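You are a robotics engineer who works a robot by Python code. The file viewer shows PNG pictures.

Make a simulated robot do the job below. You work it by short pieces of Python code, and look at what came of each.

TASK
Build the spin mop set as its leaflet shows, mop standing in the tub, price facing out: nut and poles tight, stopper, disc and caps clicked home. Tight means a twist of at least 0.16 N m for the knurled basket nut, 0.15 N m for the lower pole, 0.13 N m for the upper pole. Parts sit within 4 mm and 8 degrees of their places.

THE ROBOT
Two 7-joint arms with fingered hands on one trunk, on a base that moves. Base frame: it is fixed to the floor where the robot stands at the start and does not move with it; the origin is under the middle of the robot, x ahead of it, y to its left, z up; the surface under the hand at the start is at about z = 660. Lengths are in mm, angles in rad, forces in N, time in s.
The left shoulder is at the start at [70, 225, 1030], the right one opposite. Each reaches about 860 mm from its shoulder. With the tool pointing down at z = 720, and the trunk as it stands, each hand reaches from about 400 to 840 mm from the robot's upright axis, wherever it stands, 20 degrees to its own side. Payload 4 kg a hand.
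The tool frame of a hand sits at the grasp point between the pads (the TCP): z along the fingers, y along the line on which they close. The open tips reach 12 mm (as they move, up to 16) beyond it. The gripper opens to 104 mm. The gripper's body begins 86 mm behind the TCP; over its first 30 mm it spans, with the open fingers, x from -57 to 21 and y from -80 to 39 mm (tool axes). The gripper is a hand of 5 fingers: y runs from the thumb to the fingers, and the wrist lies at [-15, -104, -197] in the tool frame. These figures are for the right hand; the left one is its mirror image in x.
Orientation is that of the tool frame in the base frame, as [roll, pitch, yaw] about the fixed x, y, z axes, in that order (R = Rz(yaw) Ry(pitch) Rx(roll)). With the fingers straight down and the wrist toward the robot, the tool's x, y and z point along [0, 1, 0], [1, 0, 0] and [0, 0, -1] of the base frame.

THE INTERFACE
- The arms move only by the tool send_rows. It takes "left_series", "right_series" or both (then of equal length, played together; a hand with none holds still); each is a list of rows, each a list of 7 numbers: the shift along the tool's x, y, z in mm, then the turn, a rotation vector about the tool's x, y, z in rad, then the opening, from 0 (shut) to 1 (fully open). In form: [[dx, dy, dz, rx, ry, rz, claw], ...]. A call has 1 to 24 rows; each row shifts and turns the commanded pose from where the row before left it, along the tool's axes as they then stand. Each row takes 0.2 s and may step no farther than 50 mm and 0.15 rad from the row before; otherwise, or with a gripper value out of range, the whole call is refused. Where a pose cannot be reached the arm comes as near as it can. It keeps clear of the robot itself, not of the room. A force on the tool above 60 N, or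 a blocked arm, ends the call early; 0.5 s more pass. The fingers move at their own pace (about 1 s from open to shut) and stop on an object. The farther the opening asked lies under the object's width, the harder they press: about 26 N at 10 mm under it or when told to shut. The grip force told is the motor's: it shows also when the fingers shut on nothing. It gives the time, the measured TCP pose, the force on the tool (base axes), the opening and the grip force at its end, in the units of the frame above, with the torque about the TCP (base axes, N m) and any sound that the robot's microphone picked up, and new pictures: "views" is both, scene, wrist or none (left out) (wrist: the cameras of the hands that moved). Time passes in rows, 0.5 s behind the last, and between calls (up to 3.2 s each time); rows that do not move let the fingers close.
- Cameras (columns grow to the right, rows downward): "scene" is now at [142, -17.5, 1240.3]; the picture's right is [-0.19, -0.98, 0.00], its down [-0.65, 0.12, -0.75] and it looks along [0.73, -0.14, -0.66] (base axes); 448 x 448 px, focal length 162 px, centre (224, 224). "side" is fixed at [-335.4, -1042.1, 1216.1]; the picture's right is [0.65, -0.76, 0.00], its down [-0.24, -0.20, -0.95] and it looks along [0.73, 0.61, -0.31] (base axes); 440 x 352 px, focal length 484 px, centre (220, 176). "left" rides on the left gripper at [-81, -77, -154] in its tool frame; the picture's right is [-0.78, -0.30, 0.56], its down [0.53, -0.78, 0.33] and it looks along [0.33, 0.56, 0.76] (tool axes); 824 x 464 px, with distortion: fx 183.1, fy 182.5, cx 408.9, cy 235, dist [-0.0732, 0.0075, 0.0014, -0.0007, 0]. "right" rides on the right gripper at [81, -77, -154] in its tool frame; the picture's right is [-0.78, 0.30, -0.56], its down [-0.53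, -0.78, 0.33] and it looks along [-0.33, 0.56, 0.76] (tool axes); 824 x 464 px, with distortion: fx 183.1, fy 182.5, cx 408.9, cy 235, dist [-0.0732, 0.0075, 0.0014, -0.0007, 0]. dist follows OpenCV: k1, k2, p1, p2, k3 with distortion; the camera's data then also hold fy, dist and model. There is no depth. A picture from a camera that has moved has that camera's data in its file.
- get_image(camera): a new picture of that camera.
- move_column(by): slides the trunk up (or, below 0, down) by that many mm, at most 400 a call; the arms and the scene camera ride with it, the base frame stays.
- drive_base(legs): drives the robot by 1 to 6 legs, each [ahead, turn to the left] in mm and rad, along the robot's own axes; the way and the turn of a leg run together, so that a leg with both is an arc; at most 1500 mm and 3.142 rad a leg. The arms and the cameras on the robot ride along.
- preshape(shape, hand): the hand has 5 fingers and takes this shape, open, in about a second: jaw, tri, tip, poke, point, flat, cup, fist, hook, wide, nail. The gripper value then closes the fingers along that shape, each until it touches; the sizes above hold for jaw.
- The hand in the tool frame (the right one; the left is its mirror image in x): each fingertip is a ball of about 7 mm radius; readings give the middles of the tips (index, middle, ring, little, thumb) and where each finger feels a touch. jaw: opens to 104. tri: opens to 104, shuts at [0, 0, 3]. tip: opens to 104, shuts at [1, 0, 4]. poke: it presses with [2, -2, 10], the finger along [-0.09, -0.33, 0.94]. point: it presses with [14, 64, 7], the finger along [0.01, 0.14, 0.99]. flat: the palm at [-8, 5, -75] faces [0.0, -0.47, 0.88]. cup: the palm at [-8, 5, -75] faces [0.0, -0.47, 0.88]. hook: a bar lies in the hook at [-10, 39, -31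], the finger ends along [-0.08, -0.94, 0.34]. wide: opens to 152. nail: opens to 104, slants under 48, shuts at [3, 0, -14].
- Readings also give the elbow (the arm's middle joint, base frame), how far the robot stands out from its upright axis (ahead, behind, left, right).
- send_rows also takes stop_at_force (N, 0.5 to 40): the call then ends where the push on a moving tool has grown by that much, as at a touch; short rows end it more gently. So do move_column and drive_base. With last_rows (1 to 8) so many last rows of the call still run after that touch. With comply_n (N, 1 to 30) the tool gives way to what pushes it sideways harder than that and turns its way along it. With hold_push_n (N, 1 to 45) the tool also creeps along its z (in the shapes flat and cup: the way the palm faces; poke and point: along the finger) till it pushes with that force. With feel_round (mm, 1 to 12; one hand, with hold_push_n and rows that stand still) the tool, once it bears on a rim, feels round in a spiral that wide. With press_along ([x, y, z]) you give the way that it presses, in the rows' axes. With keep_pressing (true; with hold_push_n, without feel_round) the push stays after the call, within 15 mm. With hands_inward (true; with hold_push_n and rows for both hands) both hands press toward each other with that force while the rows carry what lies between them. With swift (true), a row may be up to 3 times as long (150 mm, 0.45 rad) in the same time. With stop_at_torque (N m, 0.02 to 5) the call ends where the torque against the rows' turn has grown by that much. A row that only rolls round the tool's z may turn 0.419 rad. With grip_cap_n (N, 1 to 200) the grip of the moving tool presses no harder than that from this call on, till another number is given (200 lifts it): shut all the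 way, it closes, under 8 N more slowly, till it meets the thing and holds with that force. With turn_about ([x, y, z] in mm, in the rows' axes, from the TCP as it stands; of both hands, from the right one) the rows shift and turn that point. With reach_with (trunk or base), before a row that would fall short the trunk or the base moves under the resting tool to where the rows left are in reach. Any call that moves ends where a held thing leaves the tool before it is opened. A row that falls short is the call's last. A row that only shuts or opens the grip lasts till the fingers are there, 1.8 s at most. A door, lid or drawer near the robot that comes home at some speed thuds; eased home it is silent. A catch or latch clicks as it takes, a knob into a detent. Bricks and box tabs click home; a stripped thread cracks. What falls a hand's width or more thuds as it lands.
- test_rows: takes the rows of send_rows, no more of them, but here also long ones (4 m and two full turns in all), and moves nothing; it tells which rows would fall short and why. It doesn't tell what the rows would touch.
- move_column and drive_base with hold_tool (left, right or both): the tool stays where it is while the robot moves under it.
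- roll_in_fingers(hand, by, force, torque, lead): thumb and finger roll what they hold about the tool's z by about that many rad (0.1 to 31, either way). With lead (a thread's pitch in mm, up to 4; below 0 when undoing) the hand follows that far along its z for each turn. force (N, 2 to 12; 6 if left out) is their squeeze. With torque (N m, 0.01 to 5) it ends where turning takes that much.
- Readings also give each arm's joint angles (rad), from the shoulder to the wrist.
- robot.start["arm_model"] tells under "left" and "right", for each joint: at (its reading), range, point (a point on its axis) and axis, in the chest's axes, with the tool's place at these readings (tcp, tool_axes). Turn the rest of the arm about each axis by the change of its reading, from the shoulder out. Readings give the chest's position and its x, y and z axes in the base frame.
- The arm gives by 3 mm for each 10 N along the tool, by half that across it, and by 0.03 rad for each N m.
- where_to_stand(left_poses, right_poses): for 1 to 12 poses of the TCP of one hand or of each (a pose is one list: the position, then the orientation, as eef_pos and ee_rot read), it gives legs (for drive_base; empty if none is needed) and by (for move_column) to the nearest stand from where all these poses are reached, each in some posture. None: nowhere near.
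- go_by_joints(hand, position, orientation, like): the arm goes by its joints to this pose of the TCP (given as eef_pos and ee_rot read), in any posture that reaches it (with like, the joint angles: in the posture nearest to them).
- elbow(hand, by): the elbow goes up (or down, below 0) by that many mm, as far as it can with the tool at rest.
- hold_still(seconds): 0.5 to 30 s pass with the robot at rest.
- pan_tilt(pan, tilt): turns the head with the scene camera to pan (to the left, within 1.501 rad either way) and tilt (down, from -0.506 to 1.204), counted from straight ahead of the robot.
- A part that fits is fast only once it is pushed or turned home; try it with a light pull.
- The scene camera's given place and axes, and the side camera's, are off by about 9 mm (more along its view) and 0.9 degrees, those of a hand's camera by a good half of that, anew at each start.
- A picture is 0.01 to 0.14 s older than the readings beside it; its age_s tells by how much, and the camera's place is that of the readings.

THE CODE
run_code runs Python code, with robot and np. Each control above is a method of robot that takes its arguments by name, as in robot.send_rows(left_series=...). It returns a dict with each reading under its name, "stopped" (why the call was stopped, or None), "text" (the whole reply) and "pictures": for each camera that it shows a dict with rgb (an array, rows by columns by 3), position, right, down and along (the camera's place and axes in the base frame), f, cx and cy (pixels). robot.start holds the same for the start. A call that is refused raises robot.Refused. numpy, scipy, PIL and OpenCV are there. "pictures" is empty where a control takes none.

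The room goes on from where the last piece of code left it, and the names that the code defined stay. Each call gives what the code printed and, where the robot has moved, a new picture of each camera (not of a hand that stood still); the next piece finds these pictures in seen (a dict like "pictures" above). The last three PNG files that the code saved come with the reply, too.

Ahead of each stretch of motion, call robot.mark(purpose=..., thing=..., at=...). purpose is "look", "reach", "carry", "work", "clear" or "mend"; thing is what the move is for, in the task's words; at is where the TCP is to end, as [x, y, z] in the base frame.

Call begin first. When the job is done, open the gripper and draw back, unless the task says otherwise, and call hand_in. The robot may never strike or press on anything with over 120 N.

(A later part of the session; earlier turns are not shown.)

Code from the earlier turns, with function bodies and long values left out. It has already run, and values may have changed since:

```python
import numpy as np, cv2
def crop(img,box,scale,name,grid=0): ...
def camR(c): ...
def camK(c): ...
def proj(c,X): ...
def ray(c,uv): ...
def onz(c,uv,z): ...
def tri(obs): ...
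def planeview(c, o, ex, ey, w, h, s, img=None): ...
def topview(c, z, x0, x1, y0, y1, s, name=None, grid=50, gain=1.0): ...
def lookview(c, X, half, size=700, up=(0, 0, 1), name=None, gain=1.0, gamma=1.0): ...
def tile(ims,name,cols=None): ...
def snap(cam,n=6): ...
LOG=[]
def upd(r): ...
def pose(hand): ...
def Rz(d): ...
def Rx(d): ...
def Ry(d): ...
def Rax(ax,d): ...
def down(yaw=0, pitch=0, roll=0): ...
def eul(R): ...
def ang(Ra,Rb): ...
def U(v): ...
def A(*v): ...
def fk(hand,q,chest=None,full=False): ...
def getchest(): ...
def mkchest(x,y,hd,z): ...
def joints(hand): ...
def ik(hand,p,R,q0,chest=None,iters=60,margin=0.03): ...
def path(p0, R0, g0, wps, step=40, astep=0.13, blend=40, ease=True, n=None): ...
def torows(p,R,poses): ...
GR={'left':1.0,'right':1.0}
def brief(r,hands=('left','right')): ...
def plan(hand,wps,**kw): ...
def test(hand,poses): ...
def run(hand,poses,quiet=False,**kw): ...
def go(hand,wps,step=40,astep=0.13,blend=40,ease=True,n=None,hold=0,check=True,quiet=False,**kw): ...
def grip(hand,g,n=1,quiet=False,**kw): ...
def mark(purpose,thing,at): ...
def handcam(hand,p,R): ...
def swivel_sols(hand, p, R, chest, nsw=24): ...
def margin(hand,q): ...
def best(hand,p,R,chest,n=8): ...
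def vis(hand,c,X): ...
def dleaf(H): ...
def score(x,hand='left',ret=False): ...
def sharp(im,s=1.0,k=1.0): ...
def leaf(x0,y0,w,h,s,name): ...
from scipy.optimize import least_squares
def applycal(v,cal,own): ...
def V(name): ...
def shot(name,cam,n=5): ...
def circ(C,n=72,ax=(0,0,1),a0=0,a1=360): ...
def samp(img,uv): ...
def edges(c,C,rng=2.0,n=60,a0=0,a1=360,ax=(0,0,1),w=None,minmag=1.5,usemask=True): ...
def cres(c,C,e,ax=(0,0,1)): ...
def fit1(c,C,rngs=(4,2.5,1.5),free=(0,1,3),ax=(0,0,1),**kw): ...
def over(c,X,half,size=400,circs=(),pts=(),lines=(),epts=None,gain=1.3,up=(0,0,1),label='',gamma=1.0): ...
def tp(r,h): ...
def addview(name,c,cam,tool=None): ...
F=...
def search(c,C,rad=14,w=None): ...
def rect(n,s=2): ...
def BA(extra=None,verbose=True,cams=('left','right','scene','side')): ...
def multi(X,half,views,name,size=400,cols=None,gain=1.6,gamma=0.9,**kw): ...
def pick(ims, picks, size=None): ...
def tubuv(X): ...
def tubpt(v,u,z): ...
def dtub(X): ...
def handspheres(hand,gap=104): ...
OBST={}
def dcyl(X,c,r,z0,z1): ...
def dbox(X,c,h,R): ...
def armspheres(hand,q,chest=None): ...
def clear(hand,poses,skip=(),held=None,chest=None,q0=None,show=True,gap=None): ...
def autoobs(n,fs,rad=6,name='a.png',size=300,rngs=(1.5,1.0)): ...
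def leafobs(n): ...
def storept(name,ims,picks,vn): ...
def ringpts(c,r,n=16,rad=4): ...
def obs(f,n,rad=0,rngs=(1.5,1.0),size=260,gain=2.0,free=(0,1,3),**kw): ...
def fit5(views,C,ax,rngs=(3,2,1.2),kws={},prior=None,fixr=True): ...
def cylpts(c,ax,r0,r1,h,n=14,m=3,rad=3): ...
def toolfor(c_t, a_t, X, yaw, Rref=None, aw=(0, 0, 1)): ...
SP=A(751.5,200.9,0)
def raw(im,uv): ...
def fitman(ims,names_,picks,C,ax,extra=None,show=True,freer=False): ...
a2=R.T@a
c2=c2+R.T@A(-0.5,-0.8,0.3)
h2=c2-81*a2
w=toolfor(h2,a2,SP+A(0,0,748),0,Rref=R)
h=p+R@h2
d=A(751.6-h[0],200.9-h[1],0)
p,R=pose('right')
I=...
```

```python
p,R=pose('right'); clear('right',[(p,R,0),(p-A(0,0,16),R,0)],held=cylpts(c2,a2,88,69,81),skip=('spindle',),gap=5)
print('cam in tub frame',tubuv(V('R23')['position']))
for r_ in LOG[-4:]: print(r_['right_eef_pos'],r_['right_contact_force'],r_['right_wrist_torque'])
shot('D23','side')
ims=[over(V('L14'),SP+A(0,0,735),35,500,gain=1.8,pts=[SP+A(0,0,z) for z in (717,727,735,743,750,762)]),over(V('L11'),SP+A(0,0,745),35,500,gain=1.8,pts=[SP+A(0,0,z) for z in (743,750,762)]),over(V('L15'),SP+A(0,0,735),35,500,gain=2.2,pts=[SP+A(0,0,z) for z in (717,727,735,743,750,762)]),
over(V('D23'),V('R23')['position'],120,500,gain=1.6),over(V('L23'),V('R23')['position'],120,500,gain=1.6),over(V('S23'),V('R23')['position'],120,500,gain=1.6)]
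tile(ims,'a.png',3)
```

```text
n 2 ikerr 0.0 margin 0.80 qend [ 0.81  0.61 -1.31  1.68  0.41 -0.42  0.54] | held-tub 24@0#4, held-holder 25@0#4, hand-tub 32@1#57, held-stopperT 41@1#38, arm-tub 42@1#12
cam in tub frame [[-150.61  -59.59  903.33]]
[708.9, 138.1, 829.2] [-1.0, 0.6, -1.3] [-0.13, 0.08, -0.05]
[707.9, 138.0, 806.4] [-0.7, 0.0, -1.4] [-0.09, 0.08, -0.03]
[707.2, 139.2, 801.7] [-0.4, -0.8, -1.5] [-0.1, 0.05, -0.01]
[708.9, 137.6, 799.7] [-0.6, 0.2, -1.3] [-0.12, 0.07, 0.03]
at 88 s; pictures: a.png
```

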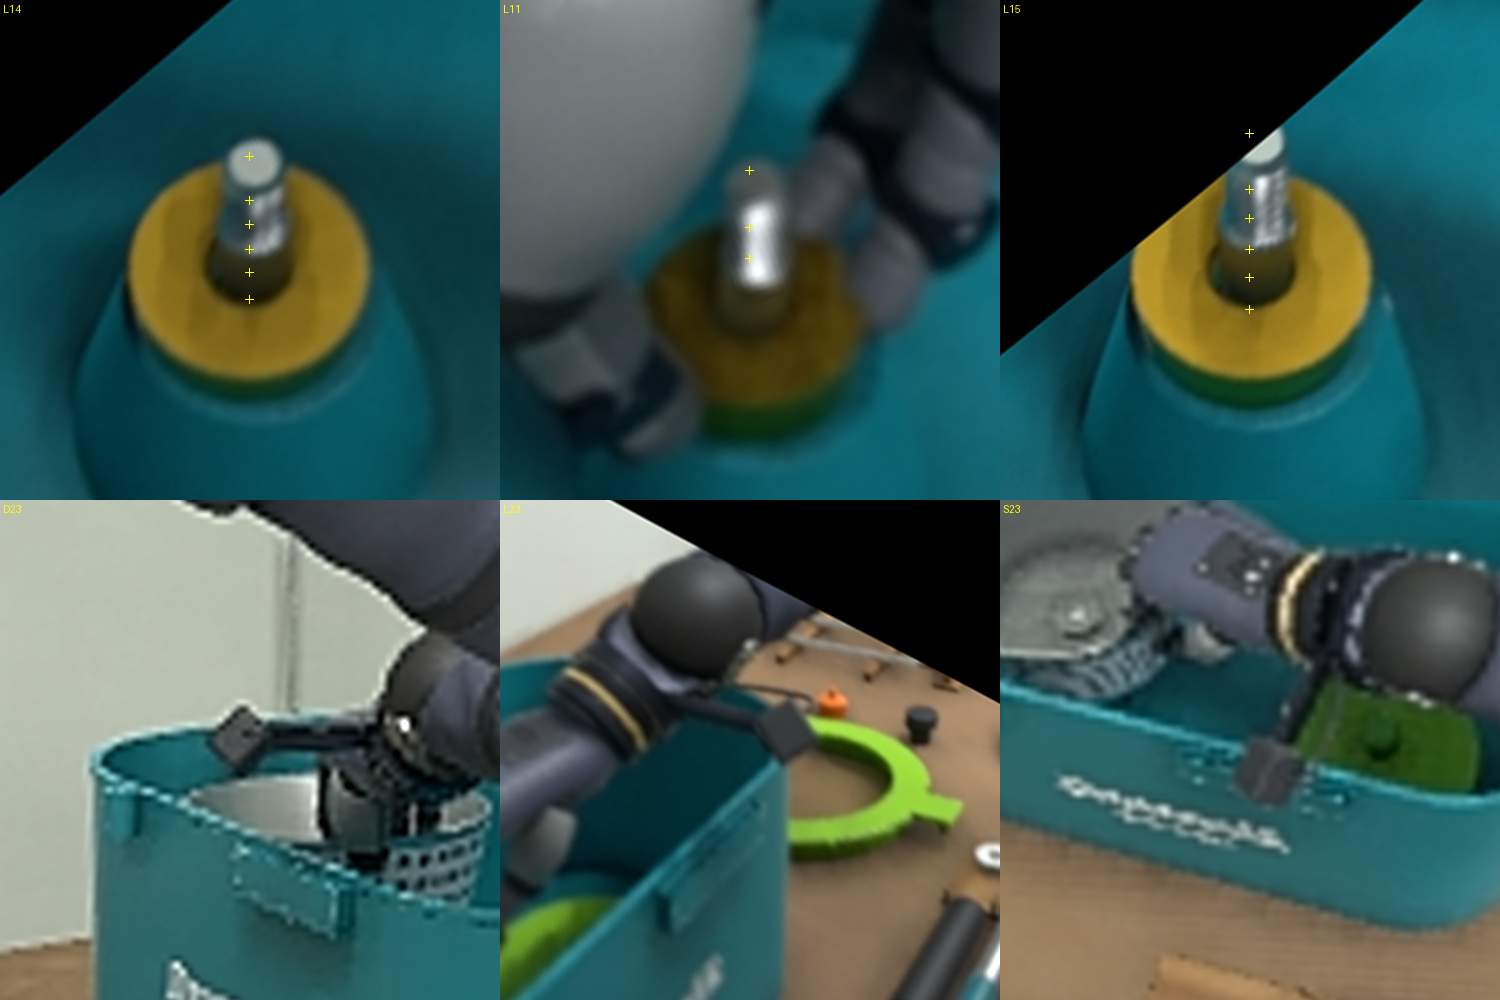

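```python
p,R=pose('right')
r=go('right',[(p+A(-0.2,-0.8,-3),R,0)],n=2,hold=3); p,R=pose('right'); print(p+R@h2)
```

```text
| right joints allow a turn about the tool's z of: [1.745, -5.236]
right p [708.7, 138.1, 797.3] z [0.242, 0.354, -0.903] yaw 63.8 F [0.1, 0.1, -1.2] T [-0.07, 0.08, 0.04] gap 0.0 gf 25.5
    q [0.834, 0.625, -1.309, 1.712, 0.44, -0.44, 0.536] elbow [534.9, -316.3, 977.2] t 89.5 chest [161.3, -0.0, 1160.6]
    right_mean force [-0.11, 0.36, -1.69]
    right_touch [[6.3, -1.9, 3.5], [-11.6, -2.5, 2.1], [-28.6, -0.4, -1.6], [-42.9, 6.8, -13.2], [-0.8, -5.9, 2.2]]
[751.91 201.26 740.47]
at 90 s; pictures: scene, side
```

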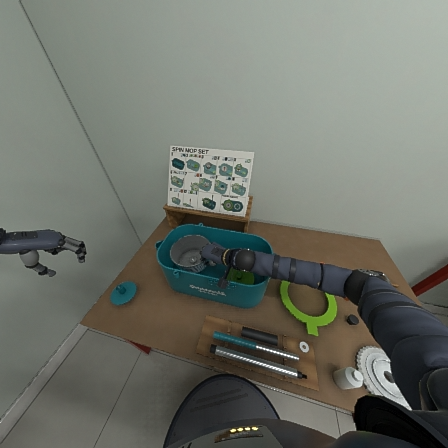

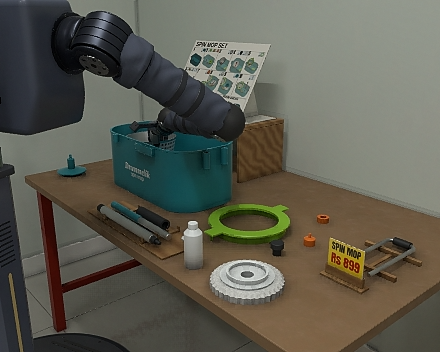

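```python
p,R=pose('right')
r=go('right',[(p-A(0,0.3,14.5),R,0)],step=4,hold=3); p,R=pose('right'); print(p+R@h2)
shot('R24','right'); shot('L24','left'); shot('S24','scene')
I=[over(V(n),SP+A(0,0,780),120,520,gain=1.4,circs=[A(*SP[:2],808.3,86.5),A(*SP[:2],736.5,16)],pts=[SP+A(0,0,762)]) for n in ('R24','L24','S24')]; tile(I,'a.png')
```

```text
| right joints allow a turn about the tool's z of: [1.571, -5.236]
right p [707.6, 135.5, 787.3] z [0.245, 0.356, -0.902] yaw 63.9 F [-3.8, -5.4, 4.9] T [-0.09, 0.07, 0.06] gap 0.0 gf 26.3
    q [0.81, 0.616, -1.304, 1.688, 0.419, -0.415, 0.532] elbow [534.6, -315.7, 968.5] t 91.2 chest [159.1, -1.2, 1160.2]
    right_mean force [-3.41, -4.99, 4.94]
    right_touch [[5.0, -2.5, 3.1], [-11.6, -2.9, 2.0], [-29.3, -0.4, -2.2], None, [-1.0, -4.9, 3.5]]
[750.91 198.8  730.72]
at 91 s; pictures: scene, right, side, a.png
```

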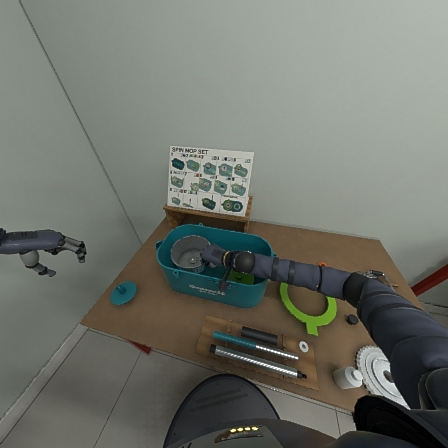

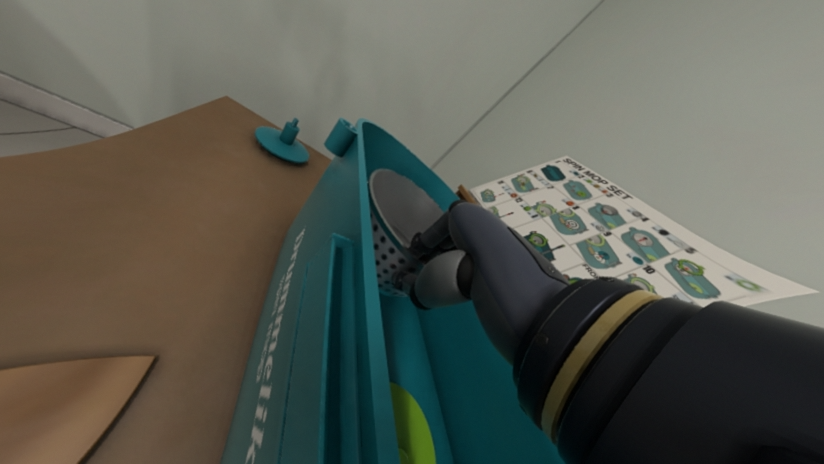

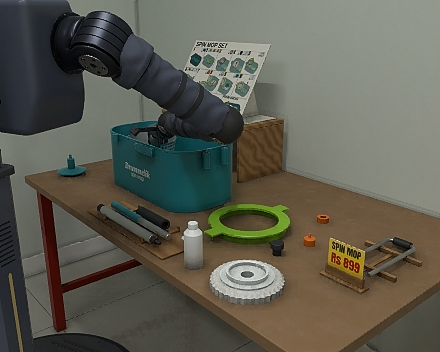

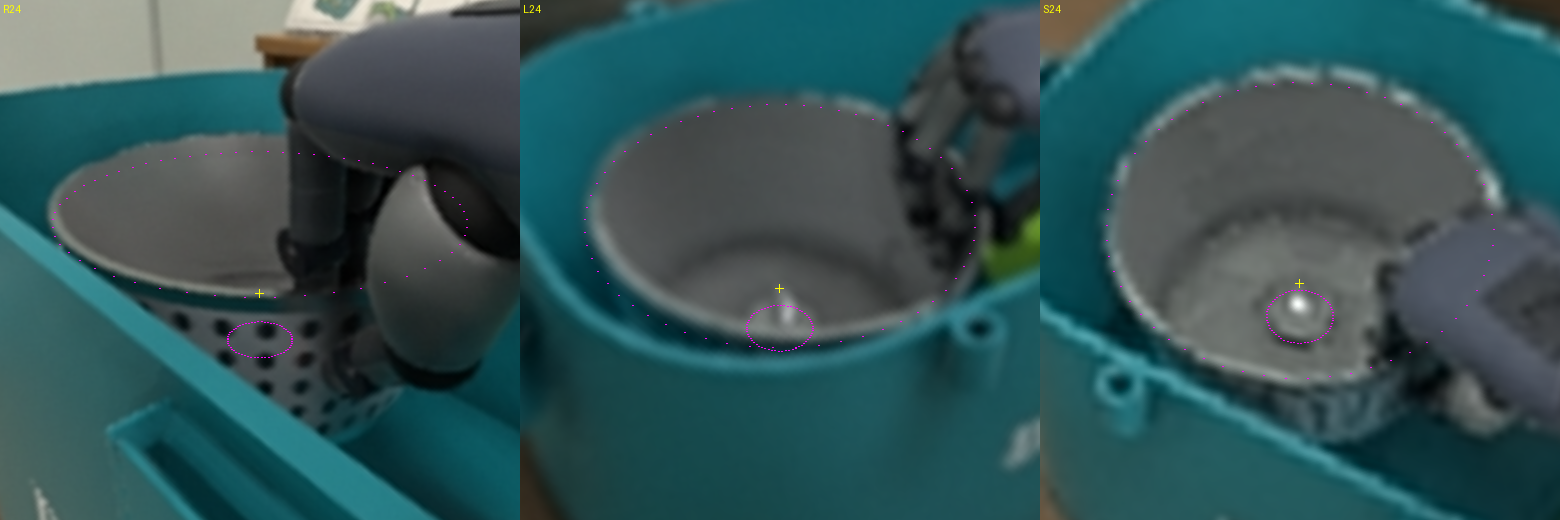

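```python
p,R=pose('right'); hd=U((SP-p)*[1,1,0])
mark('clear','basket',p+A(0,0,130)-hd*30)
r=run('right',[(p+A(0,0,2)-hd*2,R,0.35),(p+A(0,0,2)-hd*2,R,0.35),(p+A(0,0,2)-hd*2,R,0.35)])
p,R=pose('right')
r=go('right',[(p+A(0,0,60)-hd*13,R,0.38),(p+A(0,0,140)-hd*50,down(50,12),0.45)],step=35)
shot('R25','right'); shot('L25','left'); shot('S25','scene')
I=[over(V(n),SP+A(0,0,780),120,520,gain=1.4,circs=[A(*SP[:2],808.3,86.5),A(*SP[:2],736.5,16)],pts=[SP+A(0,0,762)]) for n in ('R25','L25','S25')]; tile(I,'a.png')
```

```text
| right joints allow a turn about the tool's z of: [1.745, -5.236]
right p [708.0, 136.0, 785.2] z [0.244, 0.356, -0.902] yaw 63.9 F [-0.3, -0.3, -0.1] T [0.01, 0.0, -0.01] gap 29.1 gf 0.1
    q [0.808, 0.618, -1.304, 1.688, 0.419, -0.414, 0.532] elbow [533.1, -313.8, 969.3] t 92.3 chest [160.3, 0.1, 1159.6]
    right_mean force [-0.71, -0.46, 0.67]
  | right joints allow a turn about the tool's z of: [2.094, -3.491]
right p [678.2, 94.7, 925.6] z [0.132, 0.157, -0.979] yaw 49.7 F [-0.5, -0.4, -0.4] T [-0.03, 0.01, 0.02] gap 44.8 gf 0.1
    q [1.086, 0.698, -1.215, 2.066, 0.712, -1.1, 0.747] elbow [567.0, -330.1, 1045.2] t 94.0 chest [160.2, 0.2, 1159.7]
at 94 s; pictures: scene, right, side, a.png
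```

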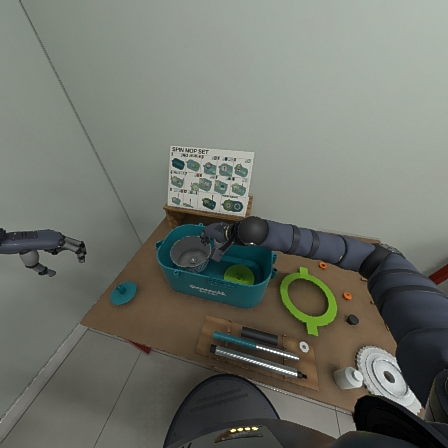

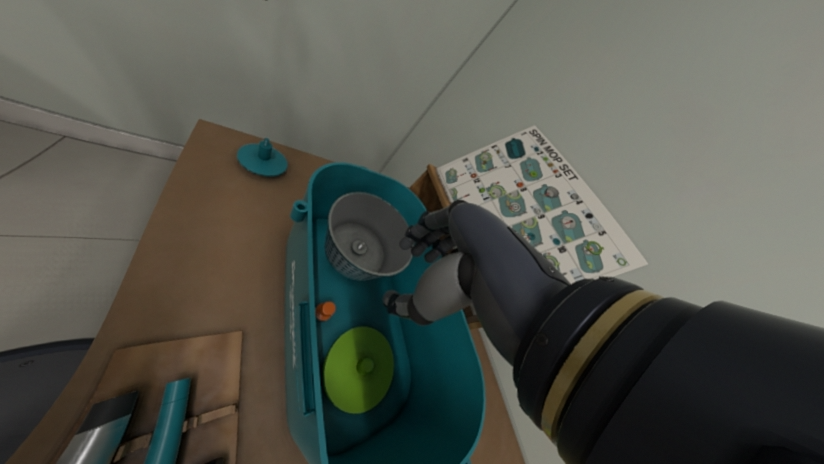

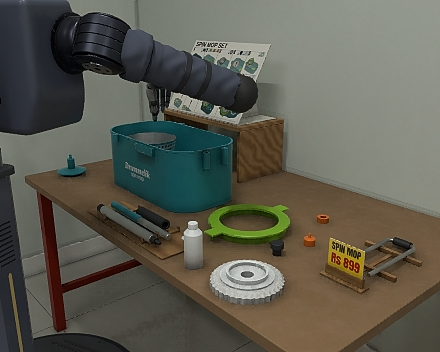

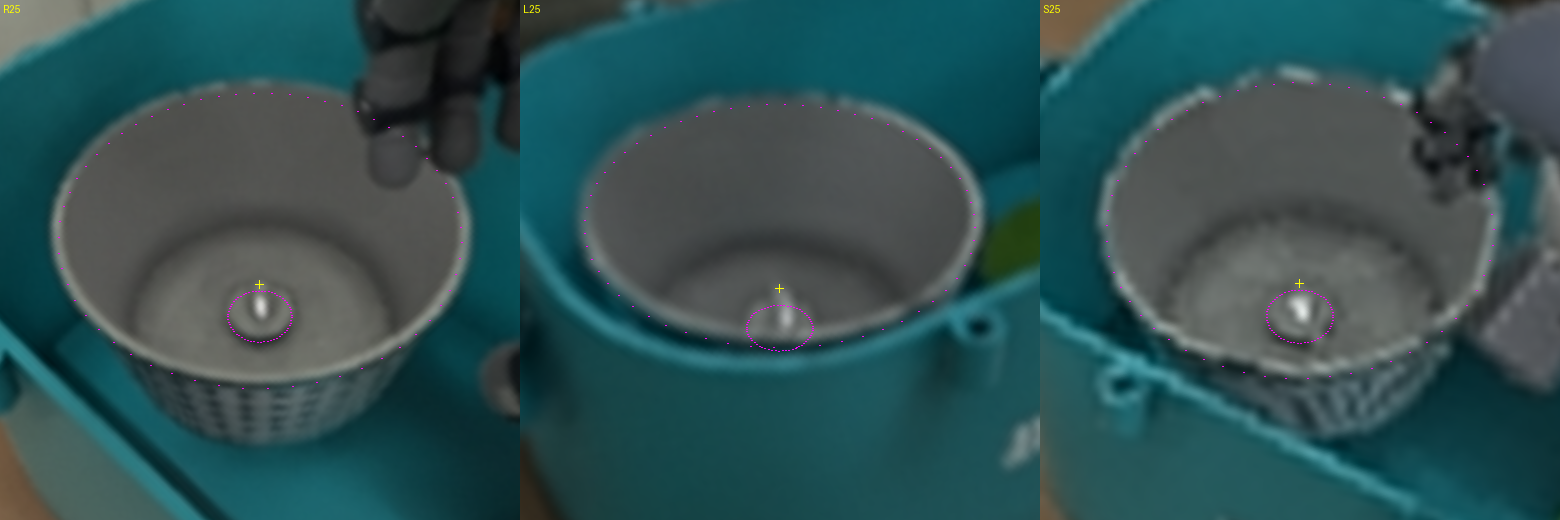

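```python
def fitmulti(views,C,kw,rngs=(2,1.2),free=(0,1,2,3),ax=(0,0,1)):
    C=np.array(C,float); free=list(free); cs={n:V(n) for n in views}
    for rg in rngs:
        E={n:edges(cs[n],C,rg,ax=ax,**kw) for n in views}
        def f(x): D=C.copy(); D[free]=x; return np.concatenate([cres(cs[n],D,E[n],ax) for n in views if len(E[n])])
        C[free]=least_squares(f,C[free],loss='cauchy',f_scale=0.3).x
    print(C,{n:(len(E[n]),round(float(np.median(np.abs(cres(cs[n],C,E[n],ax)))),2)) for n in views if len(E[n])}); return C,E
C1,E1=fitmulti(['R25','L25','S25'],A(*SP[:2],812,84),dict(w=(1,1,1),minmag=15))
C2,E2=fitmulti(['R25','S25'],A(*SP[:2],738,16),dict(w=(-1,-1,-1),minmag=5),rngs=(1.2,0.8))
C3,E3=fitmulti(['R25'],A(751.7,200.3,738,16),dict(w=(-1,-1,-1),minmag=5),rngs=(1.2,0.8),free=(2,3))
I=[over(V('R18'),A(982,-257,700),110,700,gain=1.4,circs=[A(982,-257.5,743,86),A(982,-257.5,669.5,16),A(982,-257.5,660,69)]),over(V('R25'),SP+A(0,0,770),110,700,gain=1.4,circs=[A(751.7,200.3,810,86),A(751.7,200.3,736.5,16),A(751.7,200.3,727,69)])]
tile(I,'a.png')
```

```text
[751.02 199.95 815.43  83.18] {'R25': (36, 0.21), 'L25': (36, 0.19), 'S25': (46, 0.3)}
[752.84 201.38 740.36  15.77] {'R25': (59, 0.13), 'S25': (36, 0.28)}
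[751.7  200.3  742.31  15.85] {'R25': (60, 0.12)}
at 94 s; pictures: a.png
```

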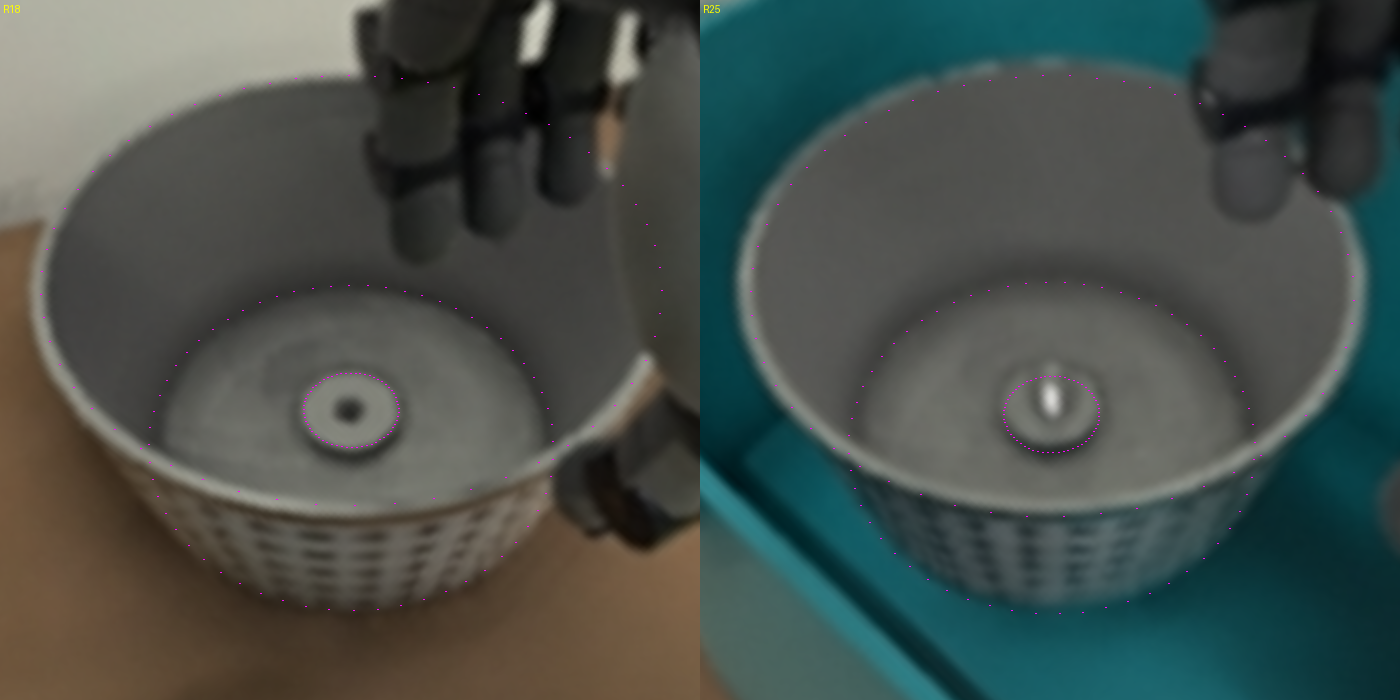

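```python
Cb,Eb=fitmulti(['L14','L15','R12','R16','R17'],A(751.7,200.3,727.5,16.9),dict(w=(-1,-0.3,1),minmag=6),rngs=(2,1.2))
Ib=multi(A(385,-335,720),80,['S1','R1','D0','L5'],None,gain=1.1)
In=multi(A(563,-448,680),35,['S1','R1','D0','L3'],None,gain=2.0)
Iw=multi(A(468.5,-245,672),35,['R0','R17','L3','L4'],None,gain=1.4)
tile(Ib+In+Iw,'a.png',4)
```

```text
[751.22 200.95 730.39  17.23] {'L14': (56, 0.12), 'L15': (44, 0.1), 'R12': (56, 0.2), 'R16': (58, 0.3), 'R17': (60, 0.2)}
at 94 s; pictures: a.png
```

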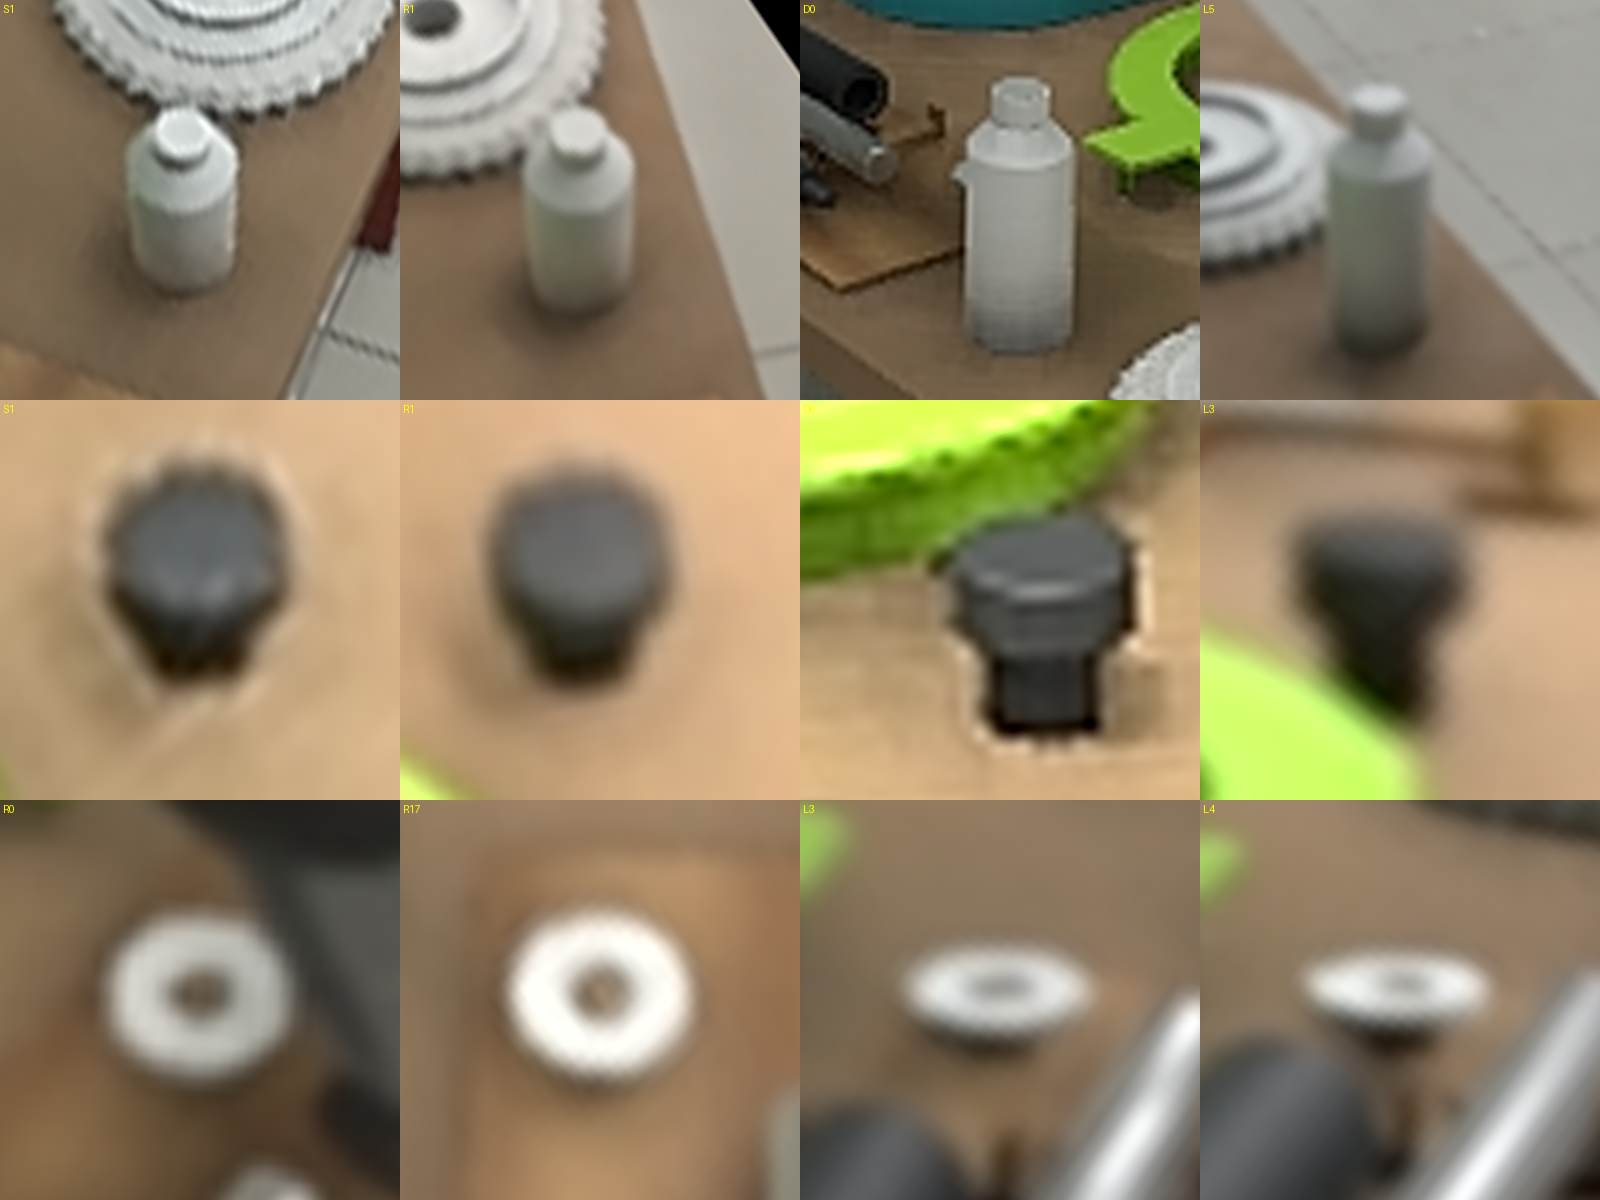

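```python
Xb,e=pick(Ib,{0:(184,131),1:(178,131),2:(221,87),3:(179,102)}); print('bottle top',Xb,e)
Xn,e=pick(In,{0:(197,150),1:(181,160),2:(240,152),3:(181,135)}); print('nut top',Xn,e)
OBST['bottle']=lambda X: np.minimum(dcyl(X,Xb,22,660,Xb[2]-20),dcyl(X,Xb,12,660,Xb[2]))
OBST['mop']=lambda X: dcyl(X,(408.7,-483),82,660,695)
OBST['poles']=lambda X: dbox(X,A(448,-72,678),A(48,148,20),Rz(-9.3))
OBST['basket']=lambda X: np.hypot(np.linalg.norm(X[:,:2]-SP[:2],axis=1)-(69+18*np.clip((X[:,2]-732)/82,0,1)),np.maximum(X[:,2]-814,0))-1.5
W=A(468.5,-245.1,674.3)
for yaw in (10,30,45,60):
    ps=plan('right',[(A(490,-225,900),down(yaw),0.5),(W+A(0,0,55),down(yaw),0.46),(W+A(0,0,2),down(yaw),0.46)],blend=60)
    clear('right',ps); print(yaw,test('right',ps).split('\n')[0])
```

```text
bottle top [ 392.65 -338.28  766.45] [2.5554712280333858, 0.7562453611931049, 3.4524398766263316, 3.803218260699206]
nut top [ 566.79 -452.05  688.65] [6.611059850574824, 11.339708179137357, 9.203129372586458, 9.759863140683473]
n 16 ikerr 75.1 margin 0.03 qend [-0.64 -0.37  0.64  2.27  0.54 -1.05 -0.75] | hand-table 5@15#0, hand-ring 19@15#25, hand-poles 19@14#0, hand-bottle 37@15#52, arm-bottle 51@7#15, hand-tub 52@3#32
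10 right hand would fall short: row 5, 6, 7, 8, 9, 10 (row 5: joint 4 at its end (1 is at the shoulder); short by 15.0 mm and 0.035 rad; another posture of the arm reaches the last pose; with reach_with the robot looks for a place from which the rows are in reach)
n 16 ikerr 54.9 margin 0.03 qend [-0.95  0.5   0.23  2.21  0.63 -0.65 -0.21] | hand-table 5@15#0, hand-poles 12@14#0, hand-ring 14@15#25, hand-bottle 30@15#52, hand-tub 52@3#32
30 right hand would fall short: row 6, 7, 8, 9, 10 (row 6: joint 4 at its end (1 is at the shoulder); short by 40.0 mm and 0.035 rad; another posture of the arm reaches the last pose; with reach_with the robot looks for a place from which the rows are in reach)
n 16 ikerr 38.6 margin 0.03 qend [ 0.49  1.51 -1.79  2.16 -0.75 -0.44  1.76] | hand-poles 5@14#0, hand-table 5@15#0, hand-ring 14@15#24, hand-bottle 31@15#52, hand-tub 52@3#32
45 right hand would fall short: row 6, 7, 8, 9, 10 (row 6: joint 4 at its end (1 is at the shoulder); short by 25.0 mm and 0.017 rad; another posture of the arm reaches the last pose; with reach_with the robot looks for a place from which the rows are in reach)
n 16 ikerr 22.3 margin 0.03 qend [-0.67  1.49 -0.52  2.11  2.64  0.15 -1.85] | hand-poles -3@14#0, hand-table 5@15#0, hand-ring 20@15#24, hand-bottle 37@15#52, hand-tub 52@3#32
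60 right hand would fall short: row 7, 8, 9, 10 (row 7: joint 4 at its end (1 is at the shoulder); short by 36.0 mm and 0.017 rad; another posture of the arm reaches the last pose; with reach_with the robot looks for a place from which the rows are in reach)
at 94 s; pictures: scene, side
```

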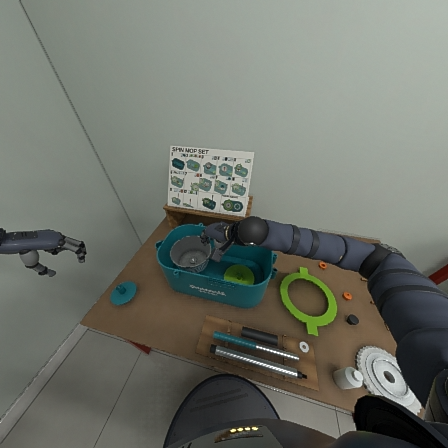

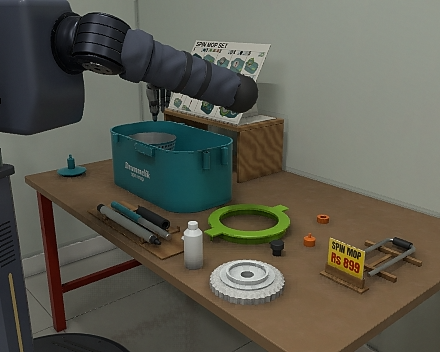

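```python
def test(hand,poses,full=False):
    p,R=pose(hand); k=int(np.ceil(len(poses)/24)); idx=sorted(set(list(range(k-1,len(poses),k))[:23]+[len(poses)-1]))
    r=robot.test_rows(**{hand+'_series':torows(p,R,[poses[i] for i in idx])}); return r['text'] if full else r['text'].split('\n')[0][:260]
OBST['poles']=lambda X: np.minimum(dbox(X,A(447,-75,680),A(33,148,18),Rz(-9.3)),dbox(X,A(490,-92,680),A(16,66,18),Rz(-9.3)))
for yaw in (-30,0,30,45,60,90):
    ps=plan('right',[(A(600,-150,925),down((50+yaw)/2),0.5),(A(560,-270,790),down(yaw),0.5),(W+A(10,-3,45),down(yaw),0.46),(W+A(0,0,2),down(yaw),0.46)],blend=50)
    clear('right',ps); print(yaw,test('right',ps)); print('   best',best('right',W,down(yaw),getchest(),10))
```

```text
n 17 ikerr 26.3 margin 0.03 qend [-0.82  0.02  0.1   2.3  -0.4  -1.03  0.88] | hand-poles -7@16#33, hand-table 5@16#0, hand-ring 28@16#2, hand-bottle 50@16#49, hand-tub 54@7#0
-30 right hand would fall short: row 7, 8, 9 (row 7: joint 4 at its end (1 is at the shoulder); short by 35.0 mm and 0.105 rad; another posture of the arm reaches the last pose; with reach_with the robot looks for a place from which the rows are in reach)
   best (array([-0.81,  0.41, -0.11,  2.29, -0.43, -1.19,  1.3 ]), np.float64(0.220337858635558))
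n 16 ikerr 16.0 margin 0.03 qend [-0.43  1.29 -0.87  2.28 -0.45 -1.07  1.87] | hand-table 5@15#0, hand-poles 11@15#33, hand-ring 23@15#18, hand-bottle 42@15#51, hand-tub 50@7#0
0 right hand would fall short: row 7, 8 (row 7: joint 4 at its end (1 is at the shoulder); short by 10.0 mm and 0.017 rad; another posture of the arm reaches the last pose; with reach_with the robot looks for a place from which the rows are in reach)
   best (array([-0.83, -0.07,  0.34,  2.28,  0.24, -0.82, -0.06]), np.float64(0.23532445468999574))
n 16 ikerr 0.2 margin 0.04 qend [ 0.77  1.46 -2.14  2.21 -0.69 -0.72  1.91] | hand-table 5@15#0, hand-ring 14@15#25, hand-poles 27@15#0, hand-bottle 30@15#52, hand-tub 47@7#0
30 every row is in reach
   best (array([ 0.64,  1.46, -2.01,  2.21, -0.68, -0.71,  1.89]), np.float64(0.3062981091171548))
n 16 ikerr 0.1 margin 0.03 qend [ 1.2   1.48 -2.54  2.16 -0.82 -0.49  1.87] | hand-table 5@15#0, hand-ring 14@15#24, hand-poles 20@15#0, hand-bottle 31@15#52, hand-tub 47@7#0
45 every row is in reach
   best (array([ 0.85,  1.5 , -2.16,  2.16, -0.79, -0.46,  1.81]), np.float64(0.35597053124103084))
n 16 ikerr 0.2 margin 0.03 qend [ 1.26  1.5  -2.52  2.11 -0.93 -0.23  1.79] | hand-table 5@15#0, hand-poles 12@15#0, hand-ring 20@15#24, hand-bottle 37@15#52, hand-tub 47@7#0
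60 every row is in reach
   best (array([ 0.51,  1.52, -1.75,  2.1 , -0.82, -0.2 ,  1.65]), np.float64(0.4088940093869775))
n 16 ikerr 0.1 margin 0.22 qend [ 0.63  1.5  -1.71  2.    2.11 -0.27 -1.62] | hand-poles -6@15#1, hand-table 5@15#0, hand-ring 41@15#24, hand-tub 45@7#16, hand-bottle 49@15#57
90 every row is in reach
   best (array([-0.38,  1.45, -0.65,  2.  , -1.22,  0.36,  1.65]), np.float64(0.5159003865954235))
at 94 s; pictures: scene, side
```

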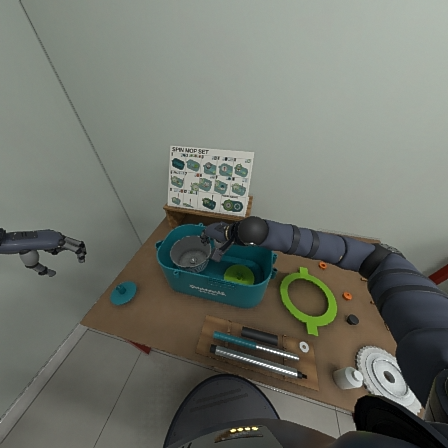

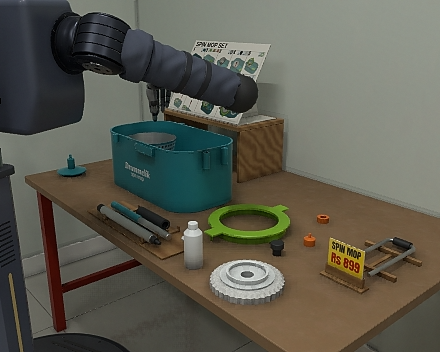

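```python
ch=mkchest(161,0,15,1240)
print([float(round(best('right',p_,R_,ch,6)[1],2)) for p_,R_ in [(SP+A(0,0,745),down(y_)) for y_ in (0,20,40,70,100)]+[(W,down(45)),(A(566,-452,685),down(20))]])
mark('reach','white washer',W+A(0,0,2))
r=upd(robot.move_column(by=80))
r=upd(robot.preshape(shape='tri',hand='right')); GR['right']=1.0; print(r['right_fingertips'],r['chest position'])
ps=plan('right',[(A(590,-170,930),down(45),0.6),(A(520,-255,790),down(42),0.5),(W+A(0,0,45),down(42),0.46)],blend=70)
clear('right',ps); t_=test('right',ps); print(t_)
if t_.startswith('every'):
    r=run('right',ps)
    c=shot('R26','right')
    tile([obs('washer','R26',rngs=(3,1.2),size=500,gain=1.2),over(c,W,45,500),over(c,Xn,45,500,gain=1.8)],'a.png')
```

```text
[0.29, 0.42, 0.44, 0.4, -1.0, 0.63, 0.65]
[[9.3, 55.9, 4.1], [-10.1, 59.2, 4.2], [-25.6, -7.3, -50.9], [-37.4, -9.1, -55.5], [-0.7, -59.9, 2.1]] [160.3, 0.4, 1240.5]
n 15 ikerr 0.2 margin 0.12 qend [ 0.44  1.4  -1.79  2.05 -0.83 -0.51  1.88] | hand-poles 27@14#0, hand-ring 40@14#16, hand-table 48@14#0, hand-bottle 49@14#36, hand-tub 59@8#0
every row is in reach
  | right joints allow a turn about the tool's z of: [2.443, -0.349]
right p [469.2, -245.7, 720.3] z [-0.003, -0.001, -1.0] yaw 41.8 F [-0.1, -0.4, -0.1] T [0.0, 0.02, -0.02] gap 48.1 gf 0.1
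    q [0.449, 1.403, -1.799, 2.053, -0.819, -0.508, 1.871] elbow [398.0, -499.3, 1170.2] t 100.4 chest [160.5, 0.4, 1240.7]
washer R26 [ 468.8  -245.25  674.29   15.37] 0.17 57
at 100 s; pictures: scene, right, left, side, a.png
```

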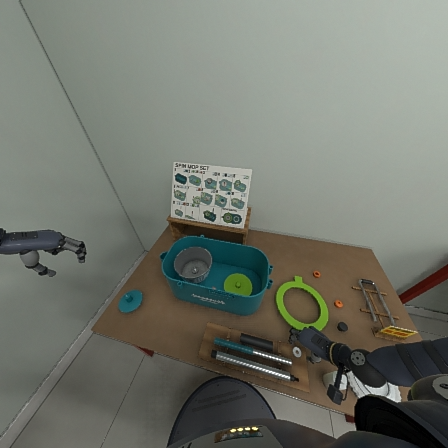

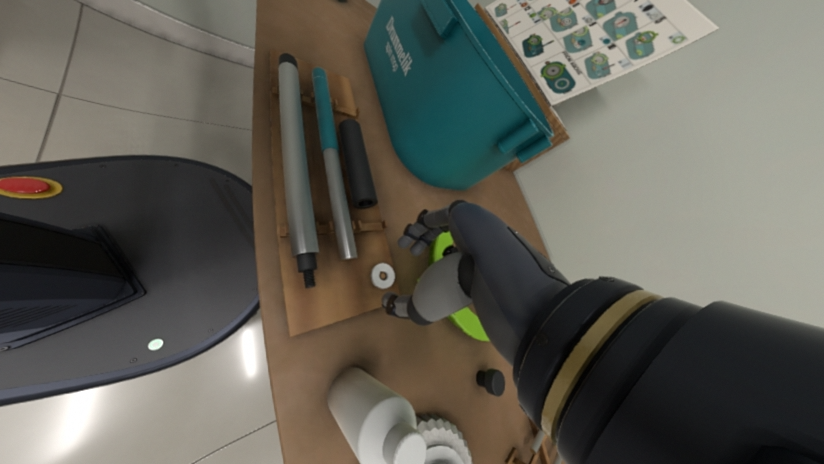

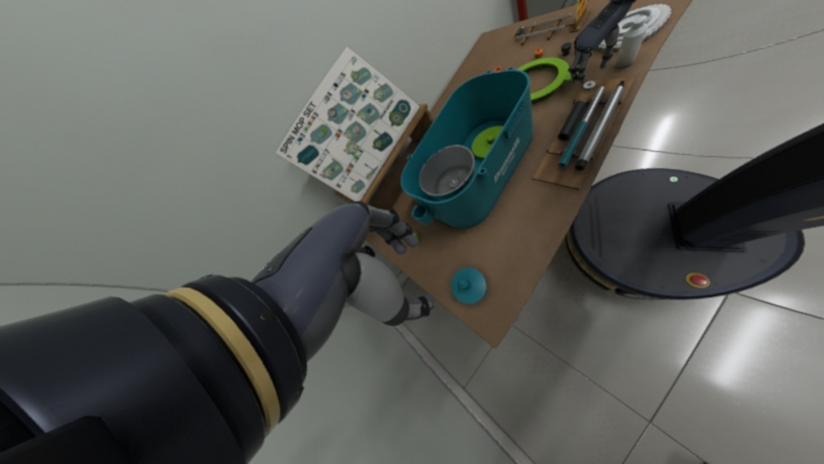

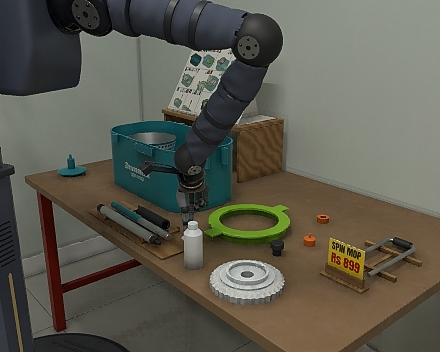

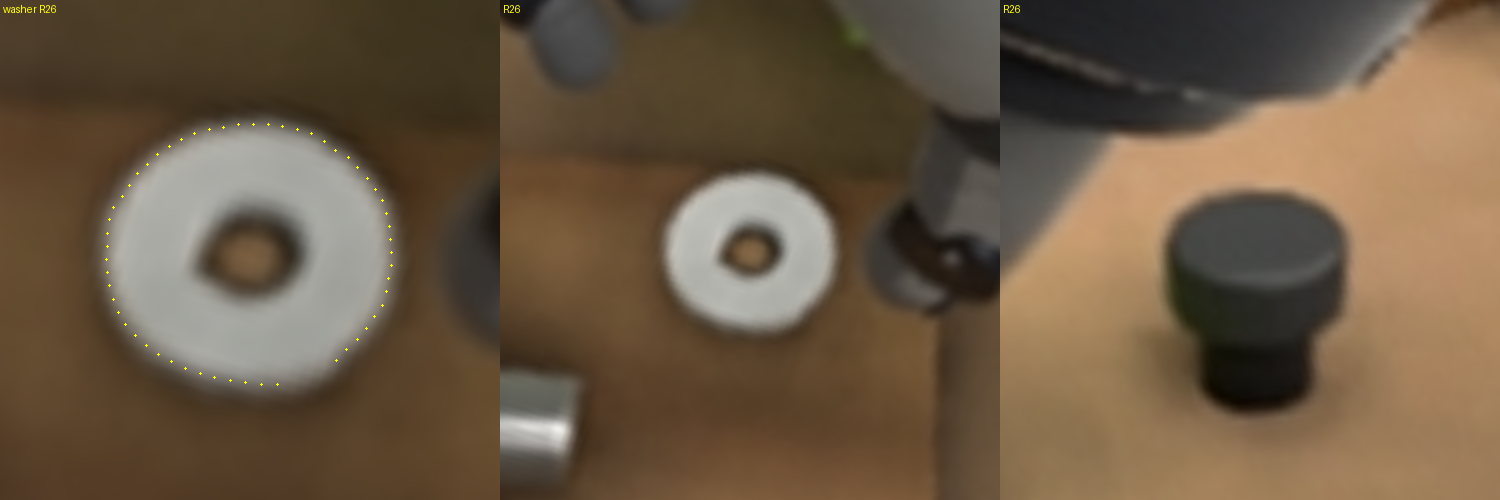

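```python
R_=down(42); tgt=A(468.7,-245.2,676.6)-R_@A(0,0.5,0)
r=go('right',[(tgt+A(0,0,10),R_,0.43)],step=18,quiet=True)
r=go('right',[(tgt,R_,0.43)],step=4,ease=False,stop_at_force=2.5,hold=1)
r=grip('right',0.0,grip_cap_n=10); print(r['right_fingertips'])
c=shot('R27','right'); p,R=pose('right')
tile([over(c,p,45,600,circs=[F['washer']],gain=1.5),over(shot('D27','side'),p,60,600,gain=1.5)],'a.png')
```

```text
STOPPED: stopped in row 4 (right hand): the force on the tool changed by as much as was asked; the commanded pose now lies on the row's line, as far along as the tool got
  | right joints allow a turn about the tool's z of: [2.967, -0.349]
  | stopped in row 4 (right hand): the force on the tool changed by as much as was asked; the commanded pose now lies on the row's line, as far along as the tool got
right p [469.2, -245.1, 677.8] z [0.002, -0.002, -1.0] yaw 42.5 F [-0.7, 0.1, 1.3] T [-0.04, 0.04, -0.03] gap 43.7 gf 0.0
    q [0.384, 1.295, -1.773, 1.906, -0.93, -0.513, 1.981] elbow [401.8, -489.4, 1140.4] t 102.9 chest [160.2, 0.3, 1240.7]
    right_touch [None, None, None, None, [4.2, -34.3, 11.6]]
  | right joints allow a turn about the tool's z of: [2.967, -0.349]
right p [469.1, -245.0, 677.9] z [0.002, -0.002, -1.0] yaw 42.5 F [-0.4, -0.4, 1.7] T [0.01, 0.04, 0.05] gap 20.3 gf 7.2
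    q [0.384, 1.295, -1.773, 1.906, -0.93, -0.513, 1.981] elbow [401.8, -489.4, 1140.4] t 104.6 chest [160.2, 0.4, 1240.7]
    right_mean force [-0.24, -0.46, 1.33]
    right_touch [[6.9, 12.6, 3.6], [-8.3, 13.5, 4.1], None, None, [-1.3, -15.3, 3.5]]
[[9.4, 16.9, 4.0], [-8.9, 18.1, 3.7], [-24.5, -7.1, -59.7], [-36.0, -6.9, -66.2], [0.1, -20.2, 3.6]]
at 105 s; pictures: scene, right, side, a.png
```

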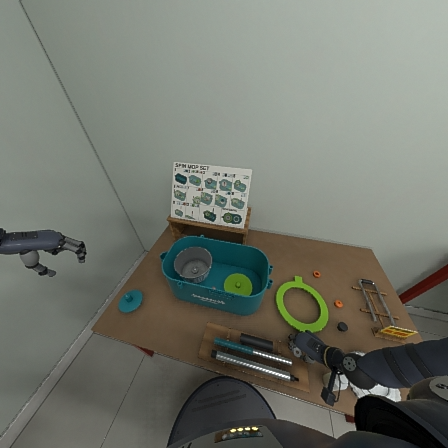

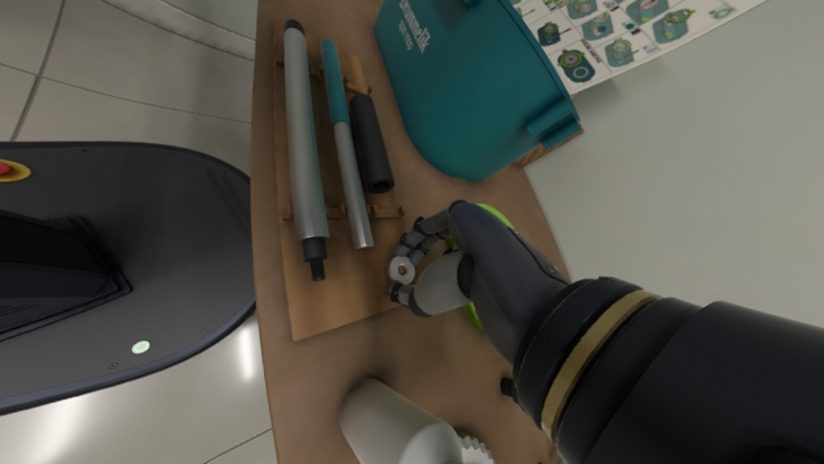

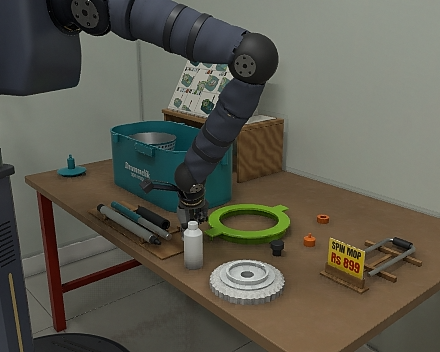

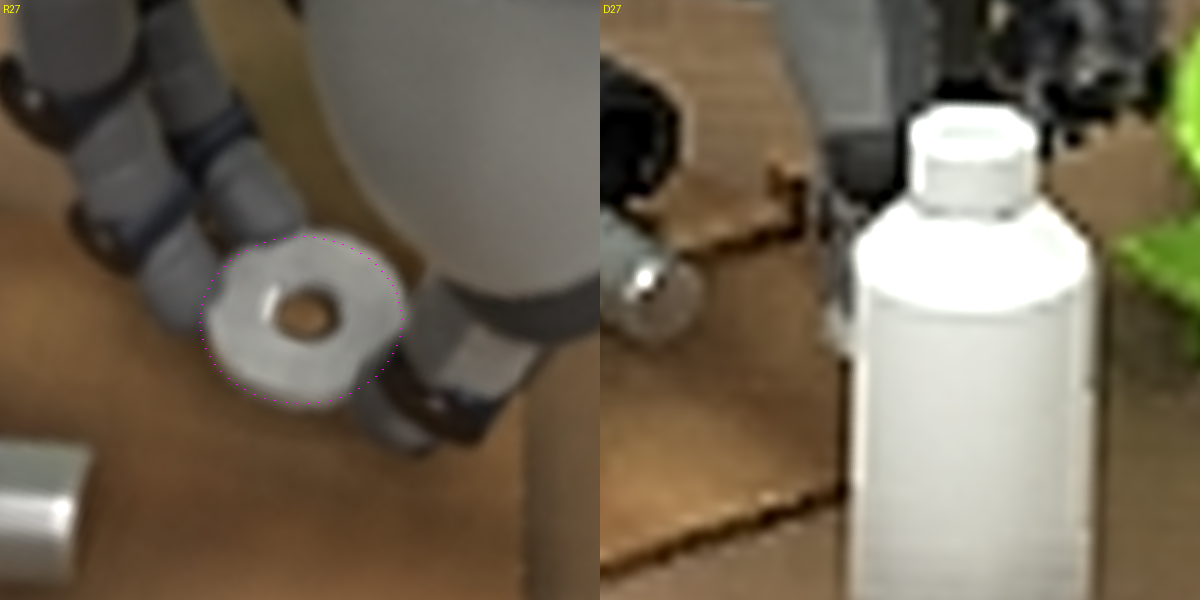

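```python
SP=A(751.5,200.5,0)
ps=plan('right',[(A(471,-245,745),R_,0),(A(560,-170,905),down(40),0),(SP+A(-8,-12,915),down(35),0),(SP+A(0,0,795),down(35),0)],blend=50)
clear('right',ps,skip=('table',),gap=30); t_=test('right',ps); print(t_)
mark('carry','white washer',SP+A(0,0,750))
if t_.startswith('every'):
    r=run('right',ps)
    c=shot('R28','right'); shot('L28','left'); p,R=pose('right')
    D,e,rms=fit1(c,np.r_[p+R@A(0,0,3.5),15.3],rngs=(2,1),free=(0,1),w=(-1,-1,-1)); print(D,rms,R.T@(D[:3]-p))
    H,e2,rms=fit1(c,A(*SP[:2],741,16),rngs=(1.5,1),free=(0,1),w=(-1,-1,-1),minmag=4); print(H,rms,len(e2))
    tile([over(V(n),p-A(0,0,25),55,600,circs=[D,H,A(*SP[:2],761,4)],gain=1.6) for n in ('R28','L28')],'a.png')
```

```text
n 21 ikerr 0.1 margin 0.07 qend [ 1.02  0.14 -1.46  1.11  0.57 -0.87  0.87] | hand-poles 17@0#0, hand-basket 21@20#27, hand-spindle 26@20#32, hand-ring 28@0#24, hand-tub 43@20#27, hand-bottle 44@0#52
every row is in reach
  | right joints allow a turn about the tool's z of: [1.047, -1.222]
right p [752.7, 198.4, 797.7] z [0.001, -0.0, -1.0] yaw 35.0 F [-0.9, 0.9, 0.9] T [-0.01, 0.01, -0.01] gap 21.3 gf 6.4
    q [1.016, 0.147, -1.454, 1.115, 0.572, -0.878, 0.864] elbow [565.9, -155.6, 1068.8] t 109.3 chest [161.0, -0.6, 1242.2]
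    right_touch [[5.5, 11.5, 4.5], [-8.1, 13.3, 2.9], None, None, [-0.3, -14.9, 2.8]]
[753.99 197.12 794.2   15.3 ] 0.3334948902972826 [-1.79  0.32  3.5 ]
[752.17 200.35 741.    16.  ] 0.25701026824369777 53
at 109 s; pictures: scene, right, side, a.png
```

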